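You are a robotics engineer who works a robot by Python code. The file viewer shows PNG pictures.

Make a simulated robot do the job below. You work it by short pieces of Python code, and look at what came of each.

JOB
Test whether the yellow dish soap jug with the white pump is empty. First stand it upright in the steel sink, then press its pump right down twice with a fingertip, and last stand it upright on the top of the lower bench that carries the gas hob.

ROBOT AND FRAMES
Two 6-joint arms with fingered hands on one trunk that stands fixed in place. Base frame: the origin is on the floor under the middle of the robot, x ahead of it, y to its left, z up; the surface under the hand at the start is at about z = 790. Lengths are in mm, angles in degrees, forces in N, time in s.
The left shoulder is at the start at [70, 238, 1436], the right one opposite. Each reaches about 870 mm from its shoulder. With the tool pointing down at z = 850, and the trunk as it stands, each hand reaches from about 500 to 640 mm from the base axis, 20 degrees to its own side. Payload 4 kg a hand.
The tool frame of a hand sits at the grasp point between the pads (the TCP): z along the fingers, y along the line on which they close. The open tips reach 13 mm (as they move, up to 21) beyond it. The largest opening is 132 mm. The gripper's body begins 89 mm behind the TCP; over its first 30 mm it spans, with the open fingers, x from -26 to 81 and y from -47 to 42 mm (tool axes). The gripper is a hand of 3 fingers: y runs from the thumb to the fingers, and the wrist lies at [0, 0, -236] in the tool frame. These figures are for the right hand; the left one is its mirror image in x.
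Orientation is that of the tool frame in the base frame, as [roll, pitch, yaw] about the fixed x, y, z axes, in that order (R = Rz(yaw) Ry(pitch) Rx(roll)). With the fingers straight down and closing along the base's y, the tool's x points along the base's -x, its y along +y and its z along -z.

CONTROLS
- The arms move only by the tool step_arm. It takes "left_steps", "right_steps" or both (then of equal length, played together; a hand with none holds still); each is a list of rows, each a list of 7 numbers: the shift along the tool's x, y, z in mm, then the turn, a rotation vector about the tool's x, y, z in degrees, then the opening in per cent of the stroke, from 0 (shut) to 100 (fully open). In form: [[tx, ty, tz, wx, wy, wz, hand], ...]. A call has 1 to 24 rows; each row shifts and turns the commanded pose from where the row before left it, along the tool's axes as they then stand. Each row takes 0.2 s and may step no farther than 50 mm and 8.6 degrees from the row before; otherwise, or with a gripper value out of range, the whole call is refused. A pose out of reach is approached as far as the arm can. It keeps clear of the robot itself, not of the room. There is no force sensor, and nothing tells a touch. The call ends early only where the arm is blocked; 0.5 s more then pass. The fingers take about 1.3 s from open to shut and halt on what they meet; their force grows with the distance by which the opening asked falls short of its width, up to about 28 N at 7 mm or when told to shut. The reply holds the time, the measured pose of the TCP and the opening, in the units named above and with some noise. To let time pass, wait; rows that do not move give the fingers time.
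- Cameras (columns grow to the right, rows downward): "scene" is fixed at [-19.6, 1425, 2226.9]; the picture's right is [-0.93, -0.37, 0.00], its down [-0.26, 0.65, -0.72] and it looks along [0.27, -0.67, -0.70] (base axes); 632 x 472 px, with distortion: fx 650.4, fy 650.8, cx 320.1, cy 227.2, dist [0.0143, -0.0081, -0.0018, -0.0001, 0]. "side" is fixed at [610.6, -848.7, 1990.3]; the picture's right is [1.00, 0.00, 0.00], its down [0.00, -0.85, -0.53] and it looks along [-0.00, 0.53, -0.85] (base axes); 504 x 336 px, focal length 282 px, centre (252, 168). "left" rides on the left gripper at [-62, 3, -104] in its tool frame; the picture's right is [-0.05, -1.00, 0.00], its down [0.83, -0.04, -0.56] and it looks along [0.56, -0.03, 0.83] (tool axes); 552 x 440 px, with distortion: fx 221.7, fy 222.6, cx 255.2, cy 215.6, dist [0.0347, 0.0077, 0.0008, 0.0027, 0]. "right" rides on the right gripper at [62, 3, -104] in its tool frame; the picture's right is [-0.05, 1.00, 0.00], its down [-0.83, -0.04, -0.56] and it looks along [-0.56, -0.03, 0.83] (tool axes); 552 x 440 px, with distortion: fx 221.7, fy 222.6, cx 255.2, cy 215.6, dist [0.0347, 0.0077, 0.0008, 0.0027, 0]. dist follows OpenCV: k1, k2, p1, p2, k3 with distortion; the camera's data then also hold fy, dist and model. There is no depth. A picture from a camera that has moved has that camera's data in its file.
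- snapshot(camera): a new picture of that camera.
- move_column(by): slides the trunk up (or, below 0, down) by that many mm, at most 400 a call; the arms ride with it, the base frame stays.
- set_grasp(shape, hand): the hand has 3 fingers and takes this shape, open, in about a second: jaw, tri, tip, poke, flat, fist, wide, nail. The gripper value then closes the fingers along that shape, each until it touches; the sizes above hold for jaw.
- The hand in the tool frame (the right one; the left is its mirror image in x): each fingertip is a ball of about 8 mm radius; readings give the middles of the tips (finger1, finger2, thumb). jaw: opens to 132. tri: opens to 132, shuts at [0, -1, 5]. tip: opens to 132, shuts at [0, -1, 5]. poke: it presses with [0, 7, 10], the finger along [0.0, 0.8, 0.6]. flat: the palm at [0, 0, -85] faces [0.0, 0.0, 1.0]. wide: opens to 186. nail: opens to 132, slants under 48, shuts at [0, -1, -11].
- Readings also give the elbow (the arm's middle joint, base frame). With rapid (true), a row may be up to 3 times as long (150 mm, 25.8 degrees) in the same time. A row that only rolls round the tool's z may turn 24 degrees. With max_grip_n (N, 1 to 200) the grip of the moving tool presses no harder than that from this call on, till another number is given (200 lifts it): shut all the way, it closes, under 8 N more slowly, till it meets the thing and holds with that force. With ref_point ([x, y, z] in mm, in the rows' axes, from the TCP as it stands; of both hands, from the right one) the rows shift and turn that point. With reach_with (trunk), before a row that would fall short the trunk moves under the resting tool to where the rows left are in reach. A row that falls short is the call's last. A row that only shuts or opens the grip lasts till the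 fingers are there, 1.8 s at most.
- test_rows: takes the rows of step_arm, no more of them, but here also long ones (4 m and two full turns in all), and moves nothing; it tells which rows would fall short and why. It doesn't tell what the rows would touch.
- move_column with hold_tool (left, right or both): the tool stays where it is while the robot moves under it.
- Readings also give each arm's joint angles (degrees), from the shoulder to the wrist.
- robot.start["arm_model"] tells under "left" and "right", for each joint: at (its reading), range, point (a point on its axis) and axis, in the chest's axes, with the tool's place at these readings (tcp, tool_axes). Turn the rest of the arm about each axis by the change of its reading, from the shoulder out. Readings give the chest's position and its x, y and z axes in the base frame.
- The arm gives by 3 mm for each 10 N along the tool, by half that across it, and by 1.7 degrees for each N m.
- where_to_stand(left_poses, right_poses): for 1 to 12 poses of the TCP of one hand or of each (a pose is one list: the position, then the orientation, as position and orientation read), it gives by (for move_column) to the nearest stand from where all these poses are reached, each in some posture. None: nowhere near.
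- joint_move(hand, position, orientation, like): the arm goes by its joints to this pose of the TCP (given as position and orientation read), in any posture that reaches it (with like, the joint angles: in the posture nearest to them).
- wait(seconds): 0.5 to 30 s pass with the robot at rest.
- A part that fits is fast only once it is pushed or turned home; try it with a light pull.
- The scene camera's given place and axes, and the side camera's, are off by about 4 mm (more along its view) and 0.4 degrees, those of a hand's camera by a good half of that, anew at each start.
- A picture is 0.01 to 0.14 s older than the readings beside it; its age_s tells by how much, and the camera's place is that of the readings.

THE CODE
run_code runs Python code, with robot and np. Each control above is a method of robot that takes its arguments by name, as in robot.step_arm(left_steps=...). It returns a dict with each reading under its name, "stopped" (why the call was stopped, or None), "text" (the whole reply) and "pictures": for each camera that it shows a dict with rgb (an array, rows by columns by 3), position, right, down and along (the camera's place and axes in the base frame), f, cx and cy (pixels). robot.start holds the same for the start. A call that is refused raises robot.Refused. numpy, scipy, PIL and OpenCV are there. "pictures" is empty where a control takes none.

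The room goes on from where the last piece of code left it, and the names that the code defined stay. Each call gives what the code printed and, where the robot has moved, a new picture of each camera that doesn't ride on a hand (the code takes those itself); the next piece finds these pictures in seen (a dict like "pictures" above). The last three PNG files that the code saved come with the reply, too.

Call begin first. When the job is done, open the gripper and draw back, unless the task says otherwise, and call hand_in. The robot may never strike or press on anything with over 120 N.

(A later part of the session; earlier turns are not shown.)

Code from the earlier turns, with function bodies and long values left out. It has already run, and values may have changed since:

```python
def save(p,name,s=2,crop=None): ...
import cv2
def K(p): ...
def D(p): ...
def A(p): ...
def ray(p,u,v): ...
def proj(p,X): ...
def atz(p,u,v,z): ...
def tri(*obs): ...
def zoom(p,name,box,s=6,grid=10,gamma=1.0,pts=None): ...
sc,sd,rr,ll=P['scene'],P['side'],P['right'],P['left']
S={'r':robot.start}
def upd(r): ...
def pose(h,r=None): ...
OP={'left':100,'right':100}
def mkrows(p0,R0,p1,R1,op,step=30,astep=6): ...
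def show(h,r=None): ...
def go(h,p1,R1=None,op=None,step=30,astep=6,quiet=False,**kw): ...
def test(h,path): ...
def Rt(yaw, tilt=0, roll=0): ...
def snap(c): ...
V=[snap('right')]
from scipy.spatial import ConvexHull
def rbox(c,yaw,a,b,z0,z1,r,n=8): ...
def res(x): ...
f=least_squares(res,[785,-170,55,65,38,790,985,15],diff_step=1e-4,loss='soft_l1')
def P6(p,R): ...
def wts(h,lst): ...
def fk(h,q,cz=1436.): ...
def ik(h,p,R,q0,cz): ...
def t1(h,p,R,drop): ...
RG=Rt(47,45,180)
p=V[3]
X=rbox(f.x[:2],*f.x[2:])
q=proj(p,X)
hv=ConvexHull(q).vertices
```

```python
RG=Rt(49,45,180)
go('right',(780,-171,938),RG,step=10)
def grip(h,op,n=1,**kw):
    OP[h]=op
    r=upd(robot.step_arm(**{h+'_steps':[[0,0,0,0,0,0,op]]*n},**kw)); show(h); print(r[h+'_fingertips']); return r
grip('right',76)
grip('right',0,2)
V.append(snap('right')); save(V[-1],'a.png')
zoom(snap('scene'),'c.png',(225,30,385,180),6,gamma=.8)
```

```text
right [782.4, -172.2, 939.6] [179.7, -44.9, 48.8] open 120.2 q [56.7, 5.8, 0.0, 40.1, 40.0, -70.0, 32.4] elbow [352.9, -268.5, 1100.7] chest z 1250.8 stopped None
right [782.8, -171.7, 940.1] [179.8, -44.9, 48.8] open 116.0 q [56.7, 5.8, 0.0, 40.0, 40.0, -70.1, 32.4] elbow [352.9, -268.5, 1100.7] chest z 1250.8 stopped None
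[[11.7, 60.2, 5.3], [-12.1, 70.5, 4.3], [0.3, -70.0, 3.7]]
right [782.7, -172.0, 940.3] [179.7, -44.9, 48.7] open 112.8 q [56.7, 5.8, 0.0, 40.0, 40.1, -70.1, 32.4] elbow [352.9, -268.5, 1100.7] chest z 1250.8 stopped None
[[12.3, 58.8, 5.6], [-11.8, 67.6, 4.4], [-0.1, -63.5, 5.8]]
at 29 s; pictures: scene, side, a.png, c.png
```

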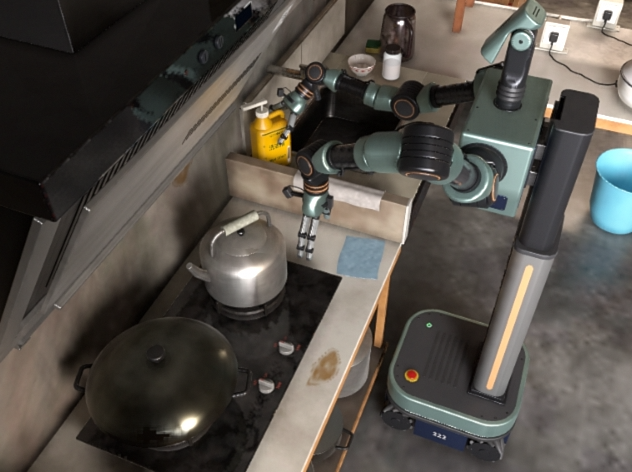

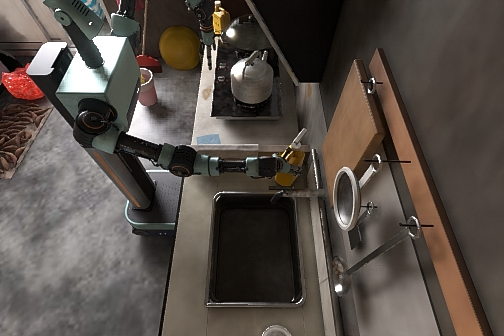

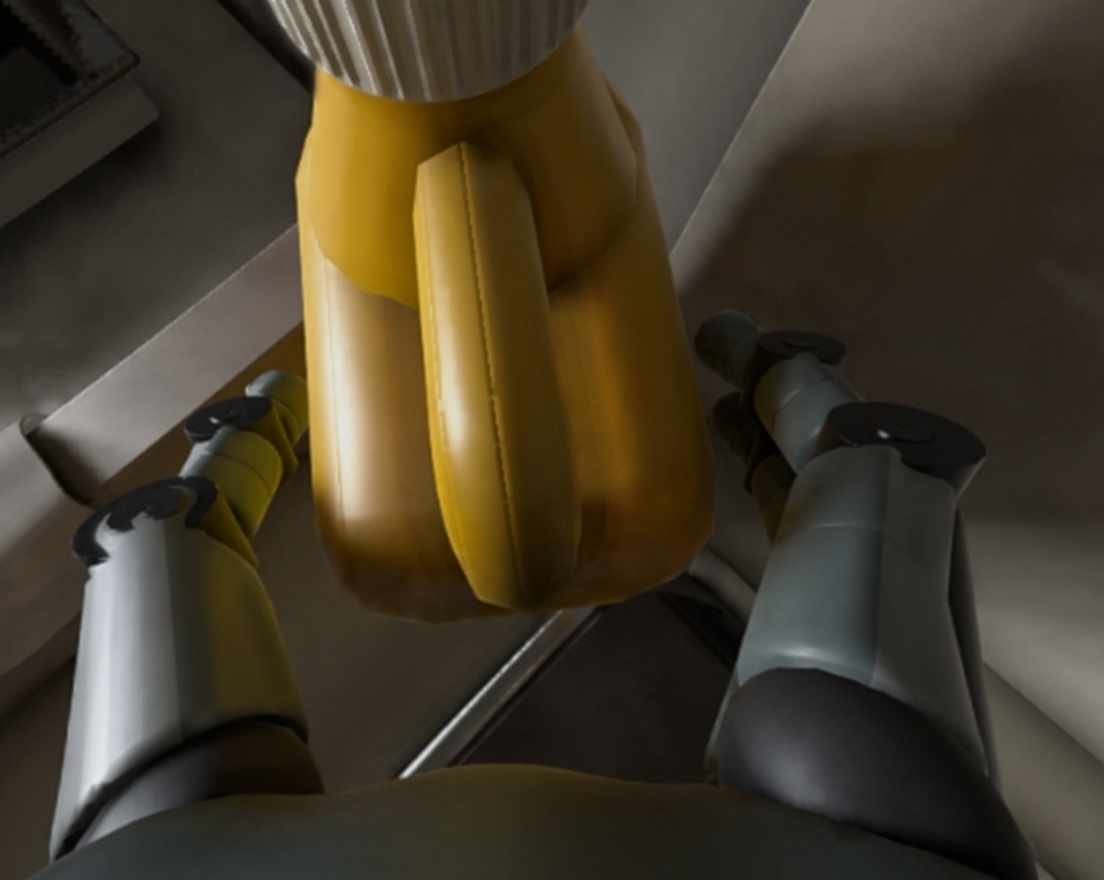

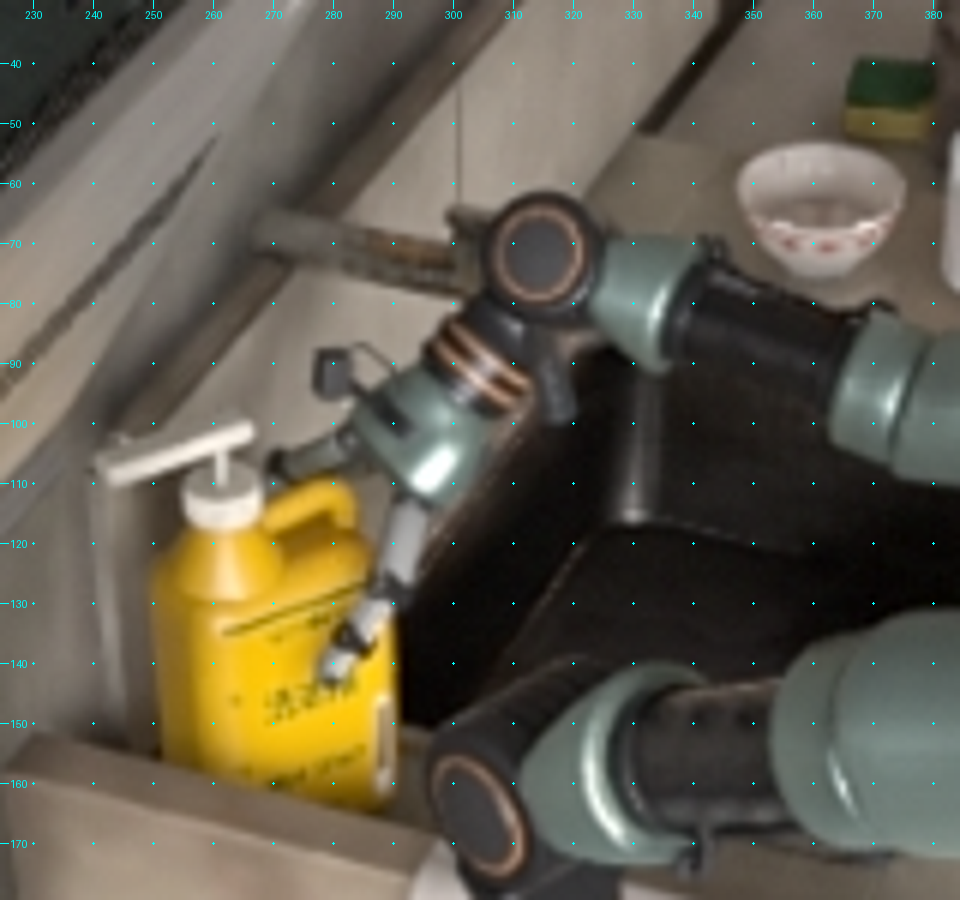

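```python
grip('right',95,2)
RG=Rt(50,45,180)
go('right',(781,-173,956),RG,step=10)
grip('right',70,1)
V.append(snap('right')); save(V[-1],'a.png')
zoom(snap('scene'),'c.png',(225,30,385,180),6,gamma=.8)
```

```text
right [781.3, -171.6, 940.2] [179.7, -44.9, 48.9] open 127.9 q [56.8, 5.8, 0.0, 39.9, 40.1, -70.2, 32.2] elbow [353.7, -270.8, 1101.7] chest z 1250.8 stopped None
[[12.0, 70.1, 5.3], [-12.0, 76.0, 3.7], [0.4, -74.1, 3.4]]
right [781.3, -170.7, 952.3] [-179.7, -45.2, 50.3] open 124.9 q [58.1, 6.2, 0.0, 39.6, 41.3, -72.3, 31.3] elbow [356.6, -272.8, 1107.5] chest z 1252.1 stopped None
right [781.5, -169.6, 953.2] [-179.8, -45.1, 50.4] open 89.8 q [58.0, 6.1, 0.0, 39.9, 41.0, -72.4, 31.4] elbow [356.4, -273.0, 1107.2] chest z 1252.1 stopped None
[[11.7, 46.6, 6.0], [-11.9, 55.9, 5.8], [-0.4, -51.0, 5.2]]
at 34 s; pictures: scene, side, a.png, c.png
```

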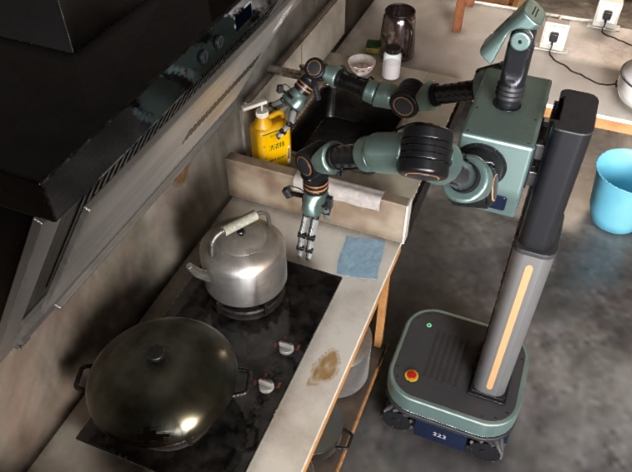

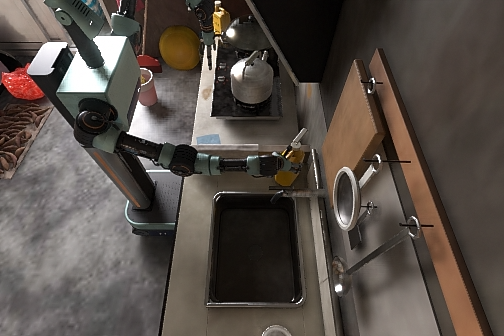

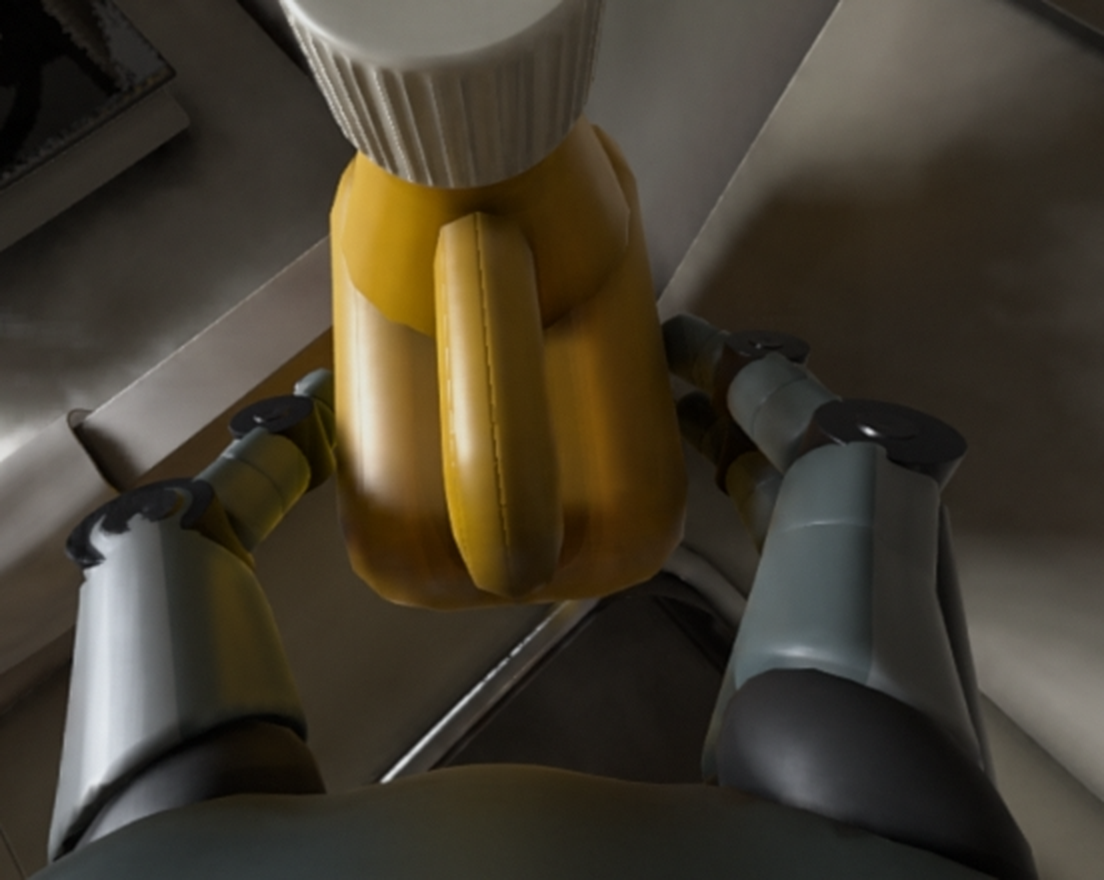

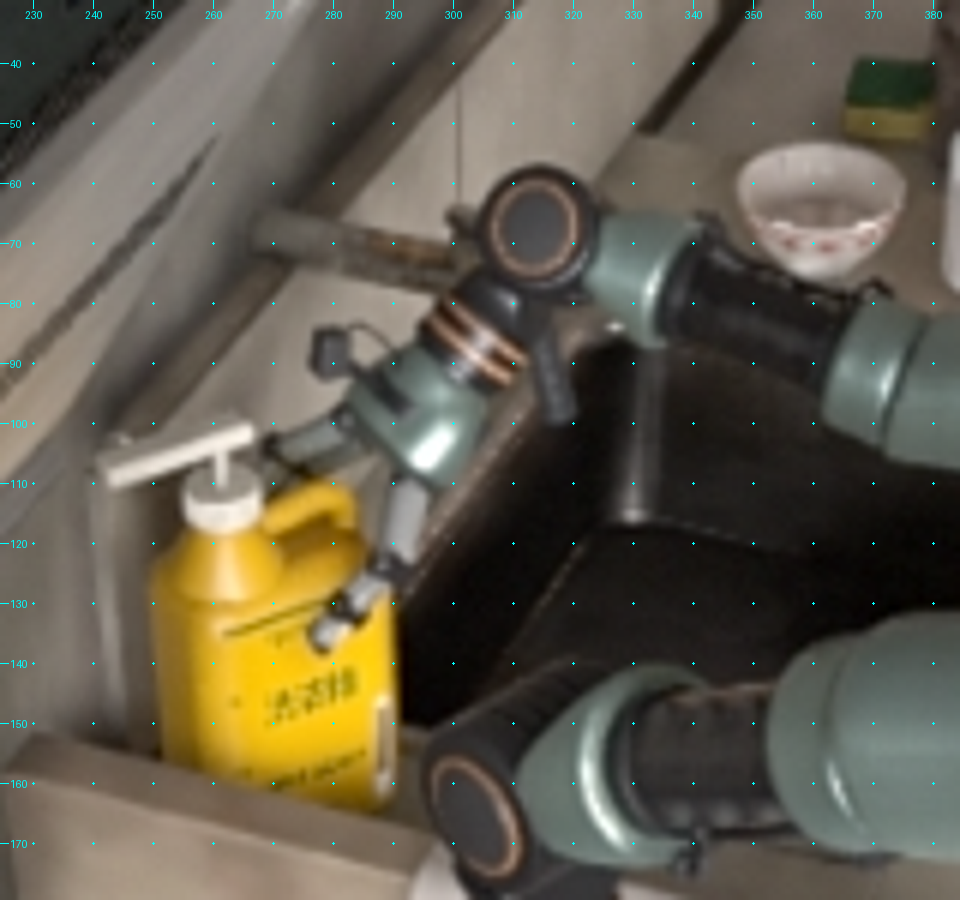

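```python
grip('right',0,3)
V.append(snap('right')); save(V[-1],'a.png')
zoom(snap('scene'),'c.png',(225,30,385,180),6,gamma=.8)
zoom(snap('side'),'b.png',(250,120,330,200),11,gamma=.7)
```

```text
right [781.3, -169.3, 953.1] [-179.8, -45.1, 50.4] open 80.7 q [58.2, 6.1, 0.0, 39.6, 41.0, -72.5, 31.3] elbow [358.5, -274.8, 1106.9] chest z 1252.1 stopped None
[[12.0, 46.9, 5.2], [-12.5, 48.7, 5.7], [-0.4, -49.7, 4.1]]
at 35 s; pictures: scene, side, a.png, c.png, b.png
```

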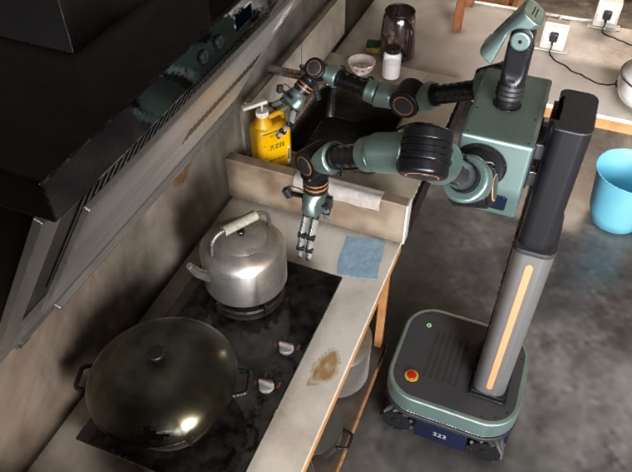

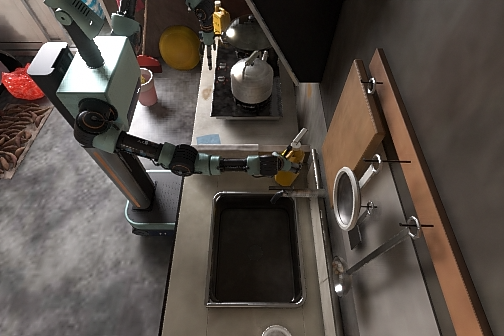

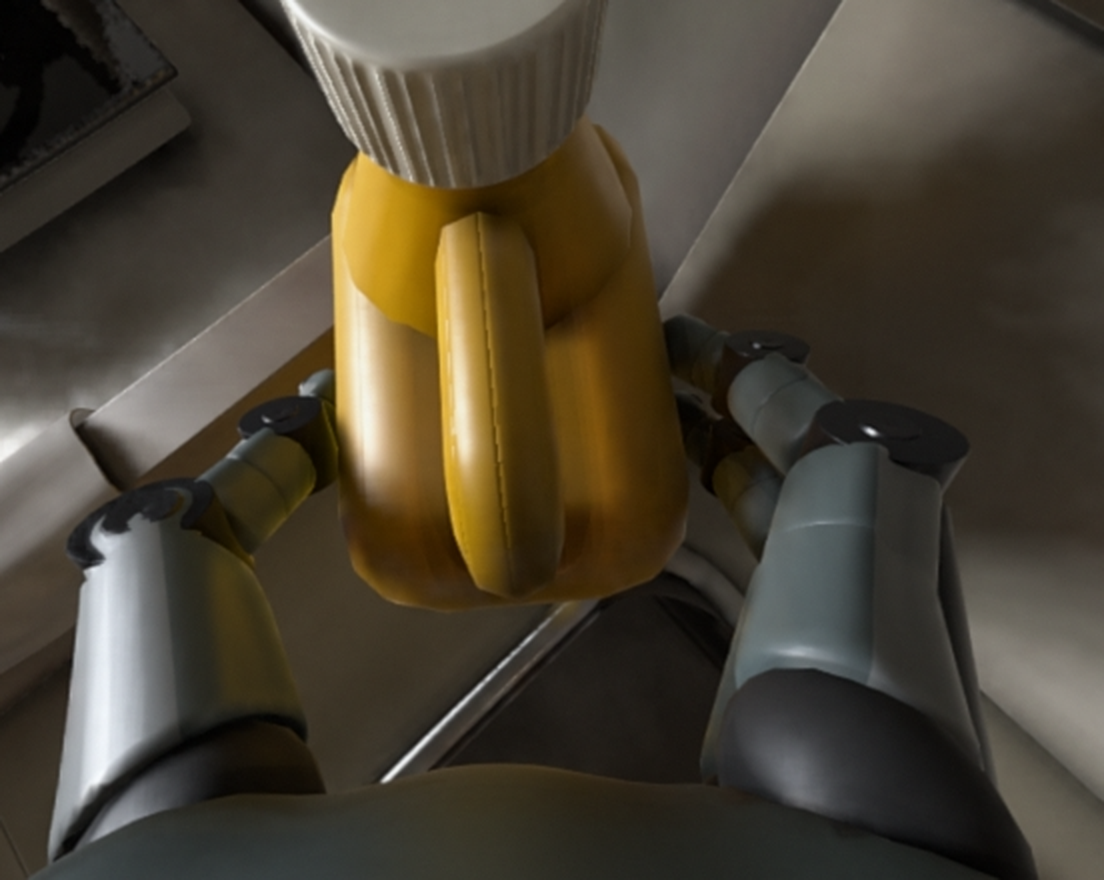

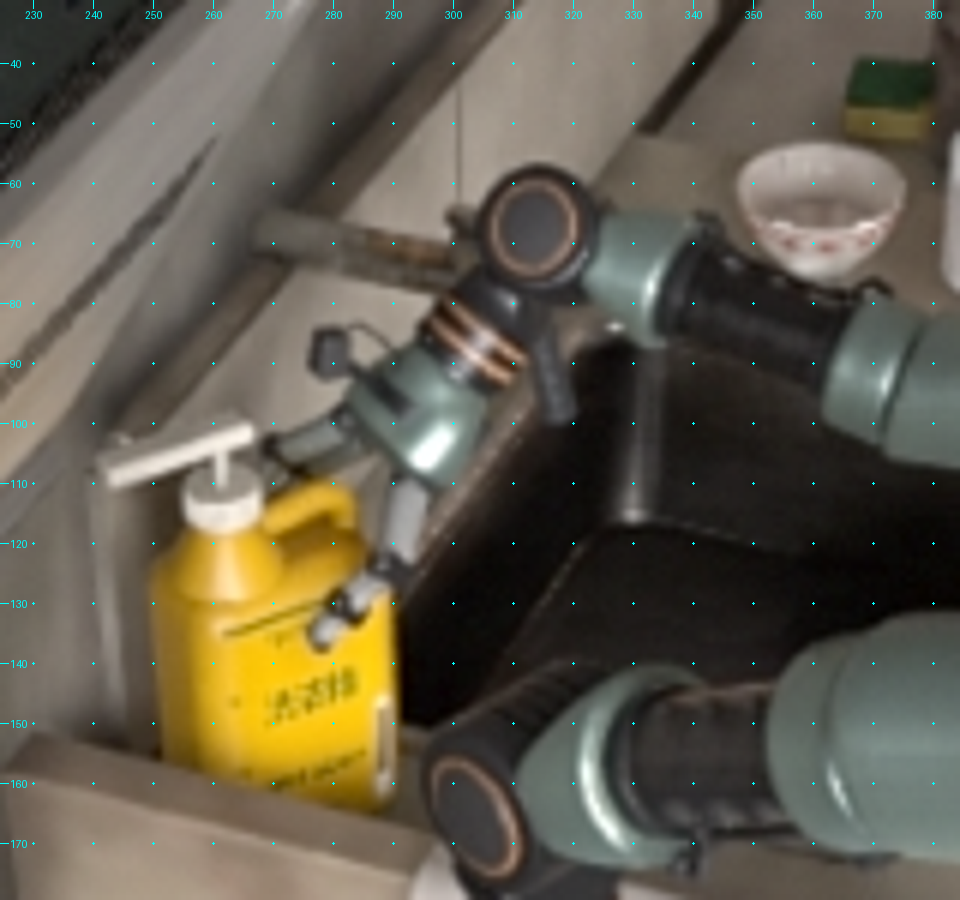

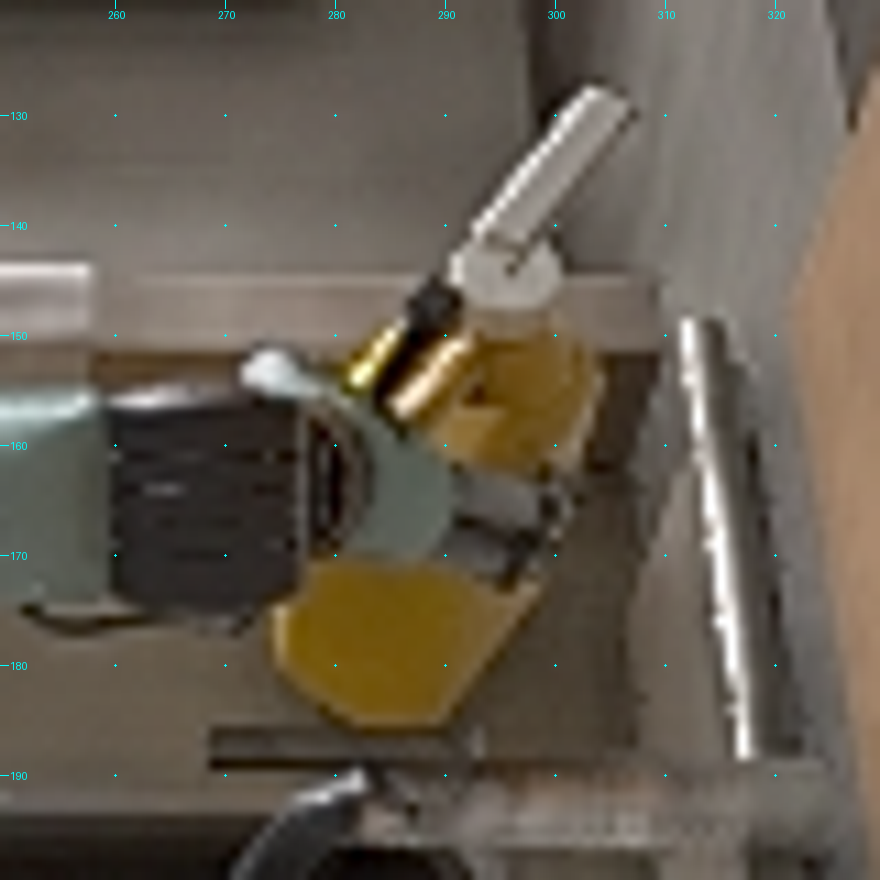

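```python
G0=V[-1]; pG,RGm=pose('right')
go('right',pG+[0,0,20],RGm,step=5)
print(S['r']['right_fingertips'])
r=upd(robot.wait(seconds=1))
V.append(snap('right')); save(V[-1],'a.png')
zoom(snap('scene'),'c.png',(225,30,385,180),6,gamma=.8)
```

```text
right [781.1, -168.7, 975.2] [-179.2, -45.1, 50.0] open 79.1 q [58.0, 6.2, 0.0, 44.2, 40.4, -75.7, 34.4] elbow [354.8, -273.3, 1111.7] chest z 1251.2 stopped None
[[12.0, 46.9, 5.2], [-11.6, 48.0, 5.8], [-0.4, -49.7, 4.1]]
at 38 s; pictures: scene, side, a.png, c.png
```

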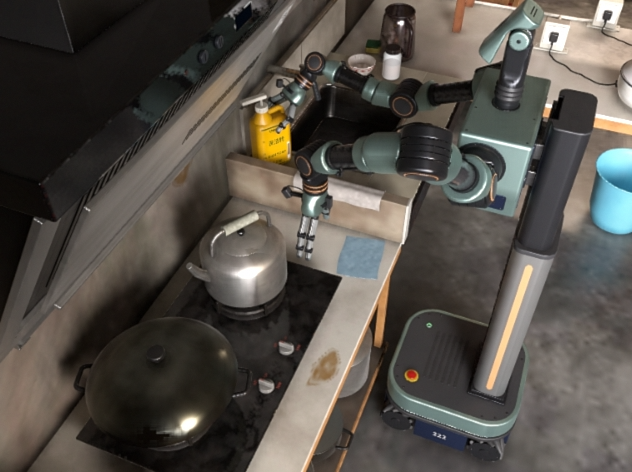

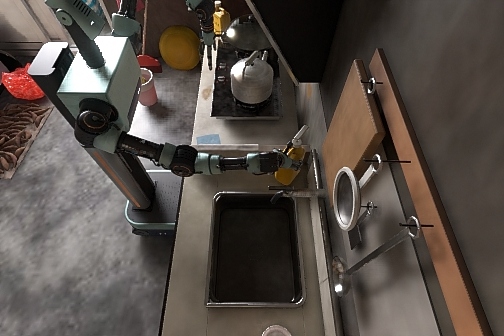

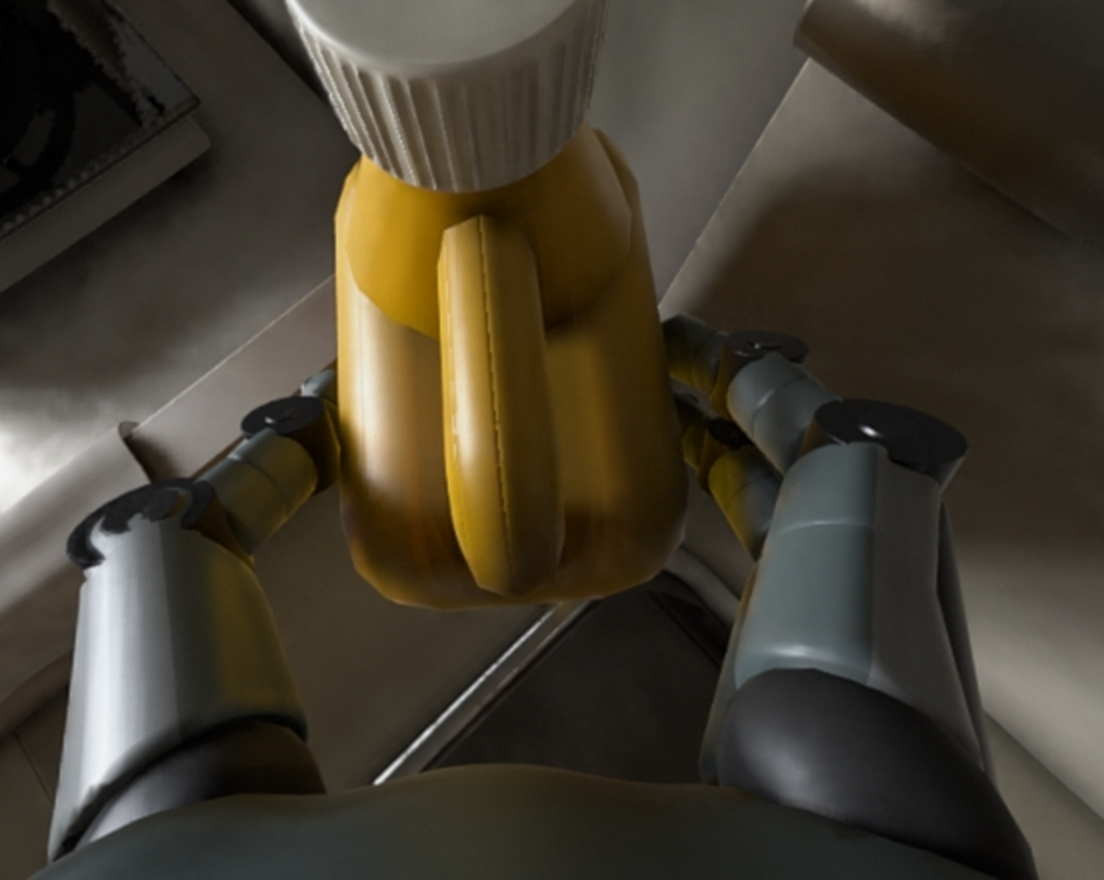

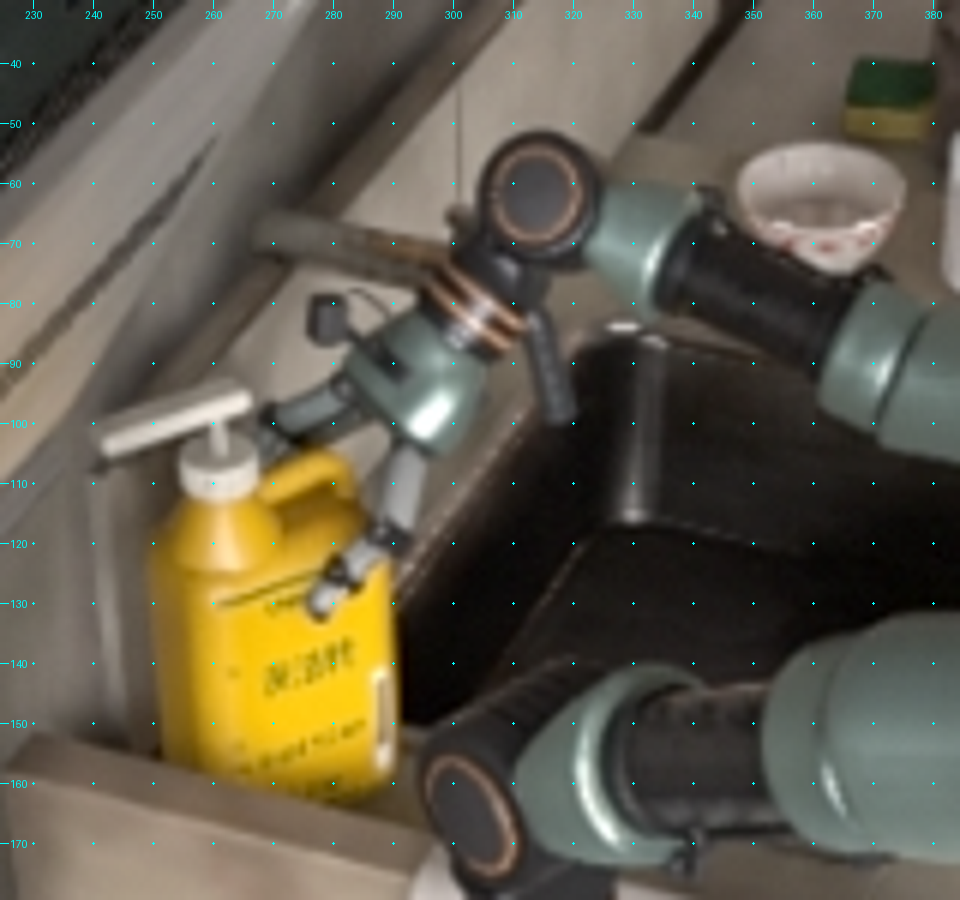

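```python
zoom(V[0],'a.png',(40,0,200,160),6,gamma=.45)
zoom(rr,'b.png',(60,40,220,200),6,gamma=.45)
RS=Rt(57,45,180)
path=[((775,-169,1015),RG),((570,-200,1015),RG),((542,-425,1015),RS),((542,-425,830),RS)]
test('right',path)
for p,R in path: print(ik('right',p,R,S['r']['right_joint angles'],1251))
for p,R in path[:3]: go('right',p,R,step=18)
V.append(snap('right')); save(V[-1],'c.png')
```

```text
every row is in reach
right fingertips at the last pose, as now bent (base frame): [[587.0, -442.0, 835.0], [579.0, -456.0, 817.0], [502.0, -397.0, 826.0]]
(array([ 59.,   6.,   0.,  49.,  39., -80.,  38.]), 0.0, [[359.0, -272.0, 1114.0], [668.0, -297.0, 1182.0]])
(array([ 23.,  23.,   0., 111.,  55., -94.,  62.]), 0.0, [[213.0, -361.0, 990.0], [463.0, -328.0, 1182.0]])
(array([ 17.,  61.,   0.,  86.,  99., -82.,  32.]), 0.0, [[145.0, -519.0, 1113.0], [451.0, -565.0, 1182.0]])
(array([ 14.,  44.,   0.,  67.,  87., -76.,  10.]), 0.0, [[154.0, -461.0, 1035.0], [451.0, -565.0, 997.0]])
right [774.7, -169.8, 1015.2] [179.9, -44.8, 50.0] open 79.1 q [58.0, 6.4, 0.0, 51.7, 38.9, -81.2, 39.3] elbow [355.1, -271.1, 1107.7] chest z 1251.2 stopped None
right [568.8, -200.0, 1013.5] [179.9, -44.8, 50.1] open 79.1 q [22.1, 23.4, 0.0, 112.5, 55.7, -93.6, 62.6] elbow [207.1, -364.5, 990.2] chest z 1251.5 stopped None
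right [545.0, -425.7, 1011.1] [179.9, -45.7, 56.9] open 79.0 q [15.9, 62.3, 0.0, 86.5, 100.3, -79.6, 31.4] elbow [137.0, -518.9, 1114.7] chest z 1251.1 stopped None
at 46 s; pictures: scene, side, a.png, b.png, c.png
```

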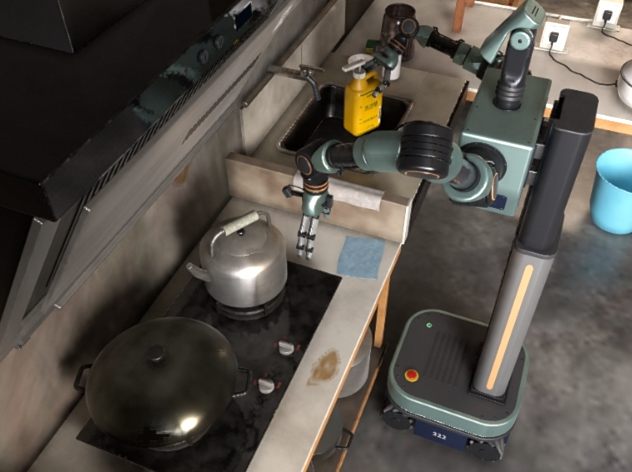

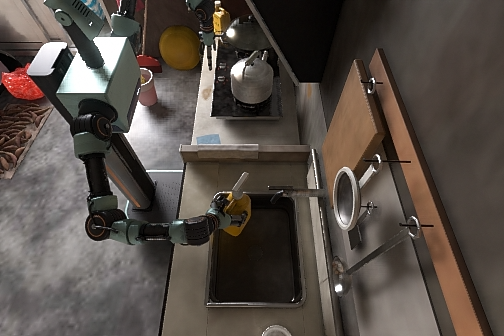

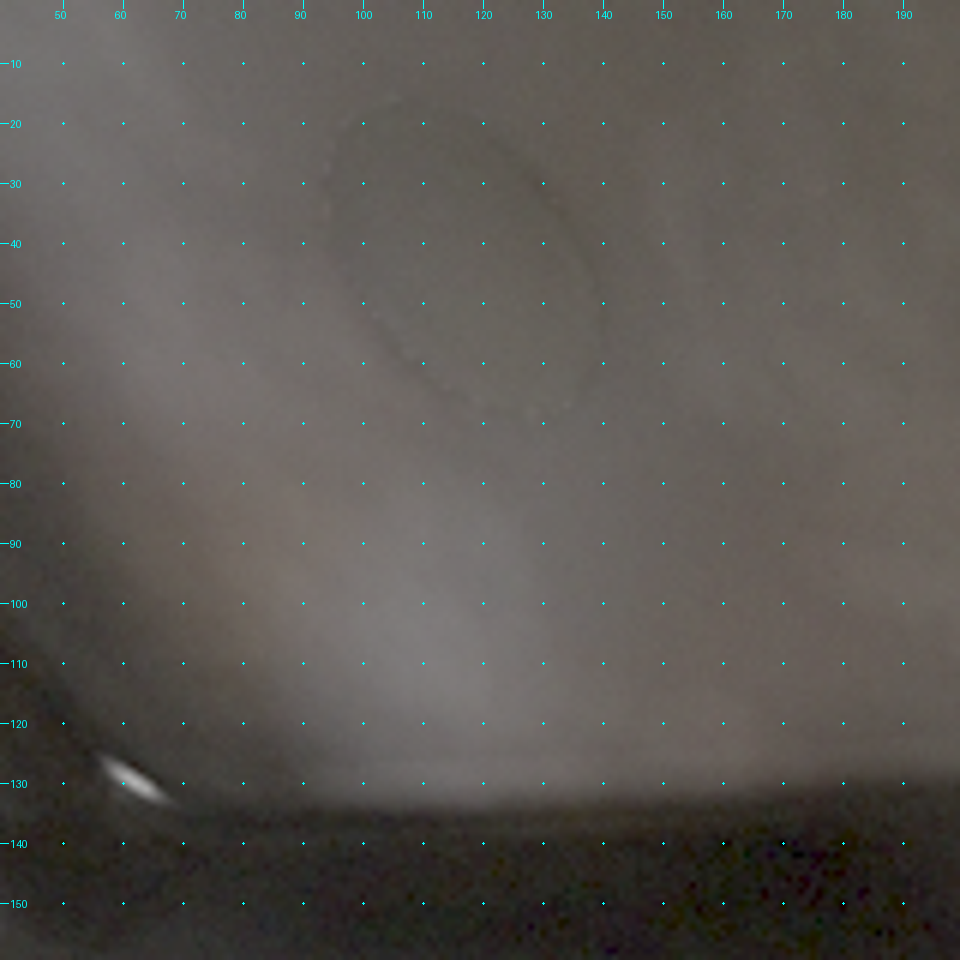

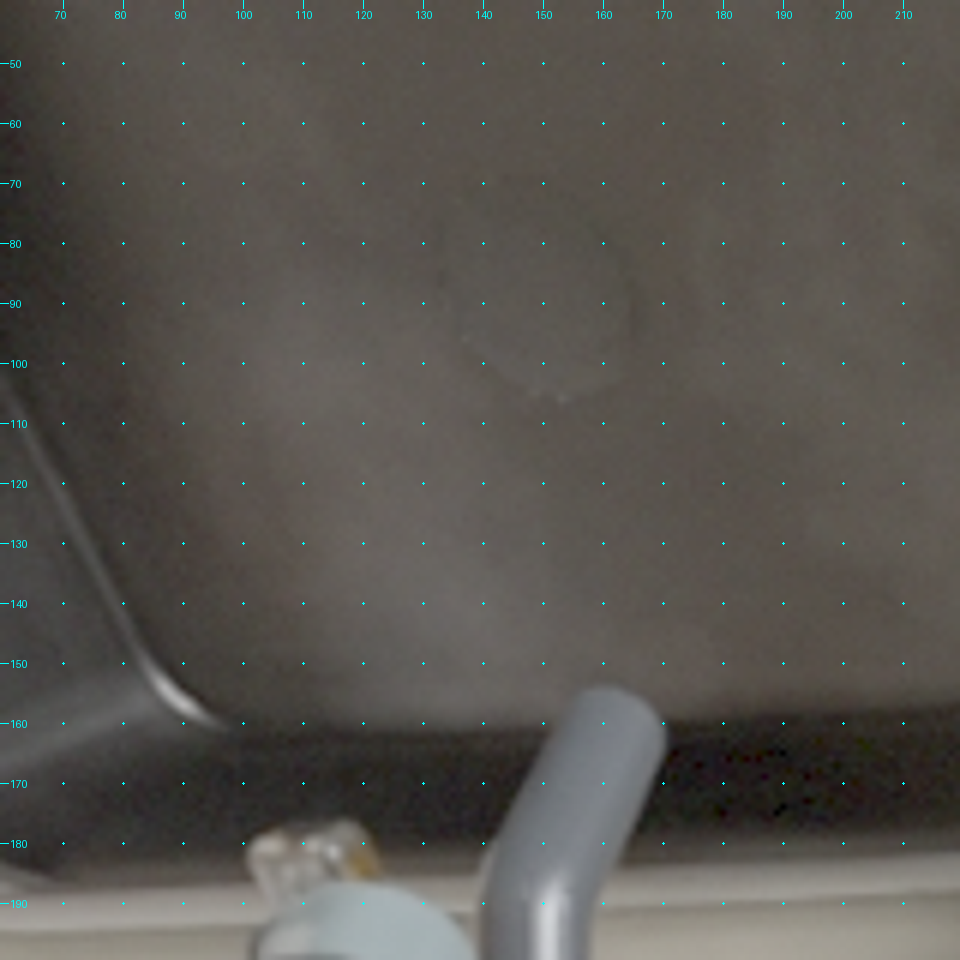

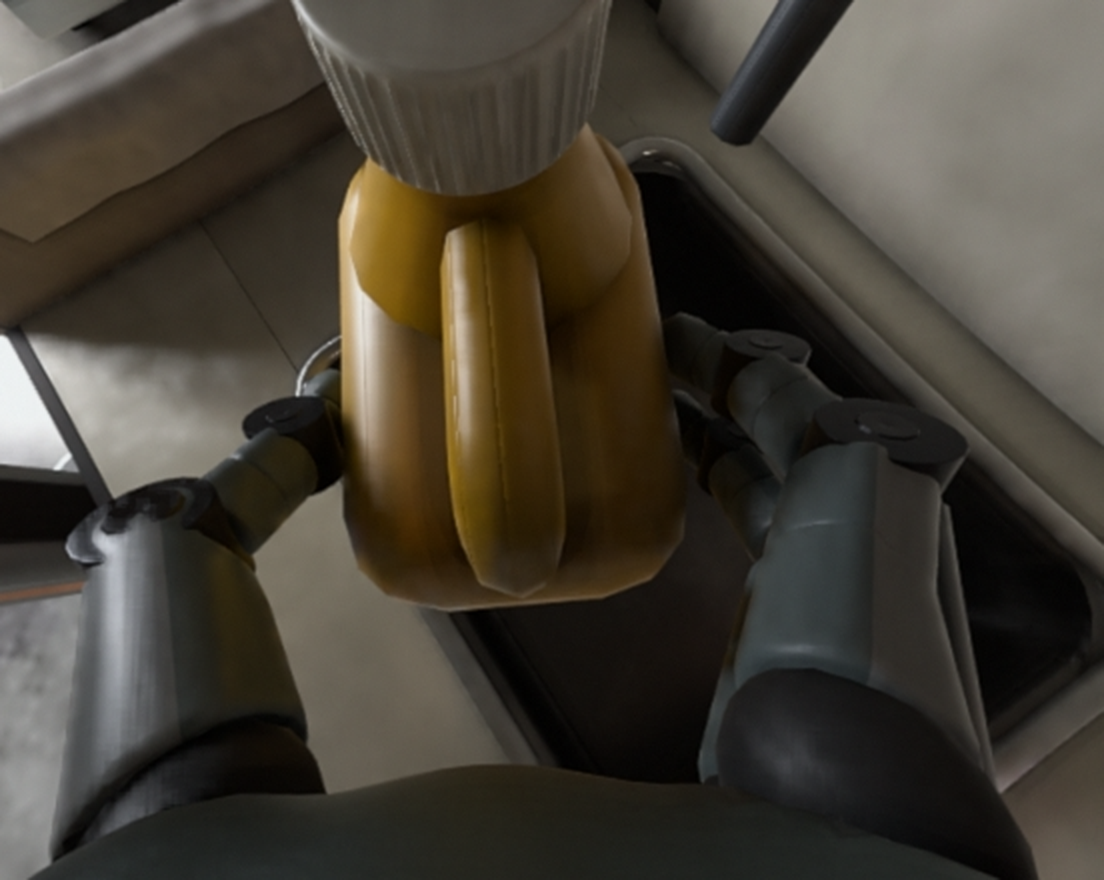

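```python
print('drain',tri((V[0],116,43.5),(rr,149,87.5)),tri((V[0],116,43.5),(rr,149,87.5),(sd,255.3,252.5)))
print('corner',tri((V[0],62,129.5),(rr,88,155.5)),tri((V[0],62,129.5),(rr,88,155.5),(sd,292.5,299.5),(sc,330,115.5)))
for z in (640,655,670):
    print(z,[atz(sd,u,v,z).round().tolist() for u,v in [(220.5,220),(216,290),(250,208),(289,220),(255.3,252.5)]])
print('rim',[atz(V[-1],u,v,790).round().tolist() for u,v in [(226,307),(275,380),(210,305)]])
print('rim',[atz(V[3],u,v,790).round().tolist() for u,v in [(182,365),(195,388),(230,302)]])
print('counter seam/ledge', tri((V[1],444,36),(V[-1],101,111)), tri((V[1],444,36),(V[-1],101,111),(sd,218,163)))
```

```text
drain (array([ 623.2, -480.9,  669.9]), [1.3, 1.3]) (array([ 624.8, -487.3,  655.8]), [1.6, 1.7, 0.2])
corner (array([ 773.3, -692.2,  668. ]), [1.5, 1.5]) (array([ 779.3, -690.9,  670.5]), [6.1, 7.4, 3.9, 9.4])
640 [[449.0, -321.0, 640.0], [450.0, -649.0, 640.0], [598.0, -254.0, 640.0], [796.0, -319.0, 640.0], [625.0, -483.0, 640.0]]
655 [[451.0, -326.0, 655.0], [452.0, -652.0, 655.0], [598.0, -261.0, 655.0], [794.0, -325.0, 655.0], [625.0, -487.0, 655.0]]
670 [[453.0, -332.0, 670.0], [453.0, -654.0, 670.0], [598.0, -268.0, 670.0], [792.0, -331.0, 670.0], [625.0, -491.0, 670.0]]
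rim [[450.0, -472.0, 790.0], [454.0, -584.0, 790.0], [433.0, -456.0, 790.0]]
rim [[450.0, -274.0, 790.0], [443.0, -320.0, 790.0], [594.0, -258.0, 790.0]]
counter seam/ledge (array([454.1, -88.5, 801.1]), [0.2, 0.2]) (array([444.1, -71.6, 782.7]), [5.6, 6.6, 9.9])
at 46 s; pictures: none, as the robot has not moved
```

```python
def feat(p):
    a=np.asarray(p['rgb']).astype(float)
    y=(a[...,0]-a[...,2])/(a.sum(2)+15)   # yellowness
    m=cv2.GaussianBlur(y,(0,0),1.0)
    # cap/neck boundary (first yellow going down), rear edge of the jug
    col=m[:,225:245].mean(1); thr=0.25
    i=np.argmax(col>thr); v1=i-1+(thr-col[i-1])/(col[i]-col[i-1])
    col=m[:,215:235].mean(1); j=250+np.argmax(col[250:]<0.16); v2=j-1+(col[j-1]-0.16)/(col[j-1]-col[j]+1e-9)
    return round(float(v1),1),round(float(v2),1)
print([feat(p) for p in V[-3:]])
go('right',(545,-425,900),RS,step=15); print(feat(snap('right')))
go('right',(545,-425,850),RS,step=8); print(feat(snap('right')))
def down(h,dz):
    p0,R0=pose(h); t=R0.T@np.array([0,0,-dz])
    return upd(robot.step_arm(**{h+'_steps':[[*map(float,t),0,0,0,OP[h]],[0,0,0,0,0,0,OP[h]]]}))
f0=feat(snap('right'))
for i in range(10):
    r=down('right',3.5); p=snap('right'); ff=feat(p); print(r['right_position'],r['right_orientation'],r['right_opening'],ff)
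    if abs(ff[0]-f0[0])>1.5: break
V.append(p); save(p,'a.png')
zoom(snap('scene'),'c.png',(300,50,430,180),7,gamma=.7)
```

```text
[(92.8, 307.0), (94.8, 306.6), (96.8, 300.9)]
right [542.2, -424.5, 900.0] [180.0, -44.8, 57.2] open 79.0 q [11.8, 52.2, 0.0, 78.5, 92.4, -76.8, 20.3] elbow [141.1, -490.9, 1064.5] chest z 1251.1 stopped None
(96.6, 306.8)
right [546.4, -425.6, 852.2] [179.7, -45.0, 57.0] open 79.0 q [13.0, 46.5, 0.0, 71.4, 88.2, -75.8, 14.0] elbow [145.1, -469.2, 1043.5] chest z 1251.1 stopped None
(96.5, 307.4)
[546.1, -426.5, 849.6] [179.8, -45.0, 56.9] 79.0 (96.4, 307.5)
[544.8, -426.7, 844.8] [179.7, -45.1, 56.8] 79.0 (96.4, 307.3)
[544.7, -426.3, 841.7] [179.7, -45.0, 56.9] 79.0 (96.4, 307.3)
[545.6, -427.0, 839.1] [179.8, -45.0, 56.9] 79.0 (96.3, 307.4)
[546.2, -424.8, 835.1] [179.8, -45.0, 56.9] 79.0 (96.4, 307.2)
[545.9, -425.3, 830.3] [179.8, -45.0, 56.9] 79.0 (96.6, 307.4)
[546.7, -426.4, 827.2] [179.8, -45.0, 56.9] 79.0 (96.9, 307.3)
[546.3, -426.6, 824.7] [179.8, -45.0, 56.9] 79.0 (96.8, 307.4)
[545.2, -425.6, 821.2] [179.8, -45.0, 56.9] 79.0 (96.6, 307.6)
[546.2, -425.8, 817.9] [179.8, -45.0, 56.9] 79.0 (96.5, 307.4)
at 56 s; pictures: scene, side, a.png, c.png
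```

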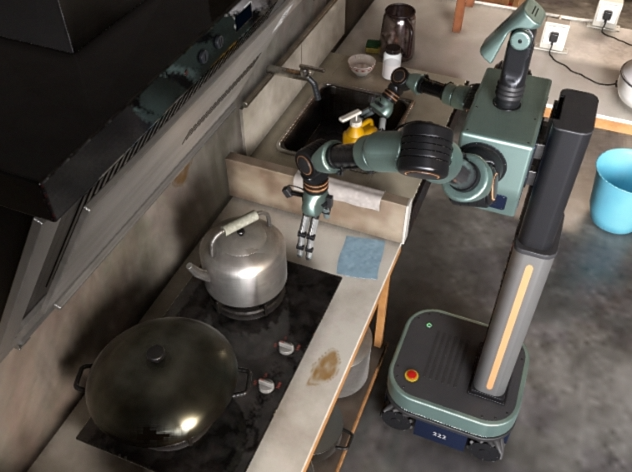

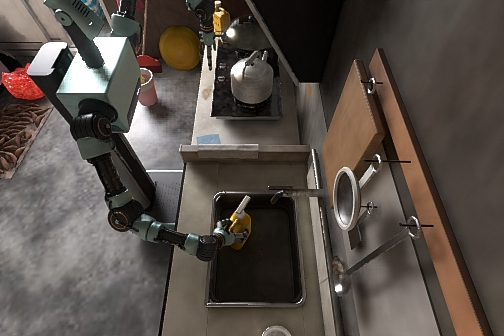

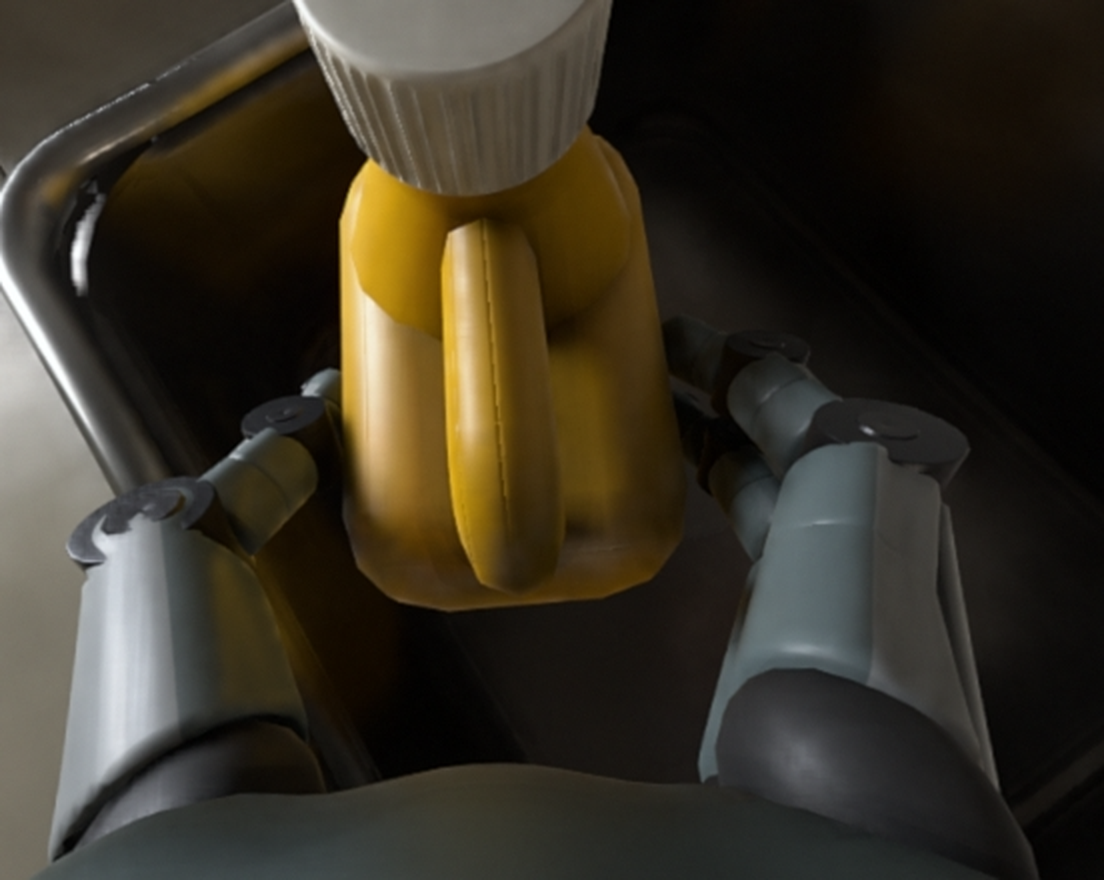

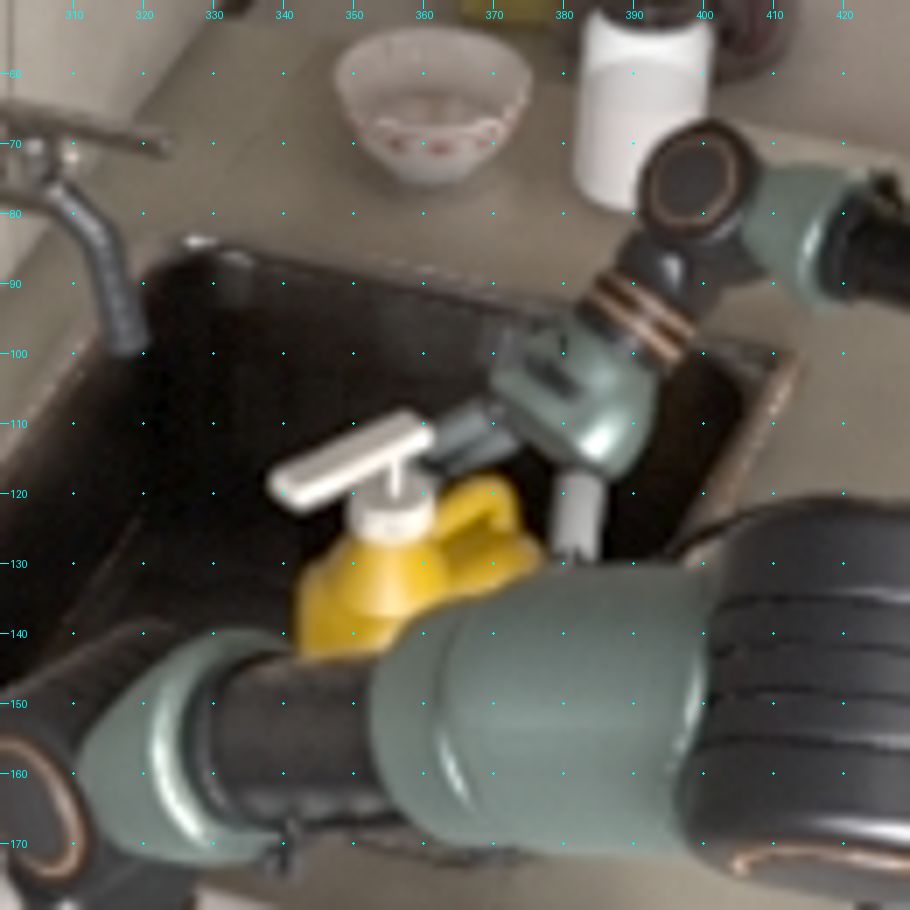

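```python
for i in range(7):
    r=down('right',3); p=snap('right'); ff=feat(p); print(r['right_position'],r['right_orientation'],r['right_opening'],ff)
    if abs(ff[0]-f0[0])>1.2: break
V.append(p); save(p,'a.png')
```

```text
[546.5, -425.9, 813.0] [179.8, -45.0, 56.9] 79.0 (96.6, 307.3)
[544.8, -425.4, 813.3] [179.9, -45.0, 56.9] 79.0 (97.3, 307.3)
[546.7, -425.3, 810.8] [180.0, -45.3, 56.9] 79.0 (98.2, 307.7)
at 58 s; pictures: scene, side, a.png
```

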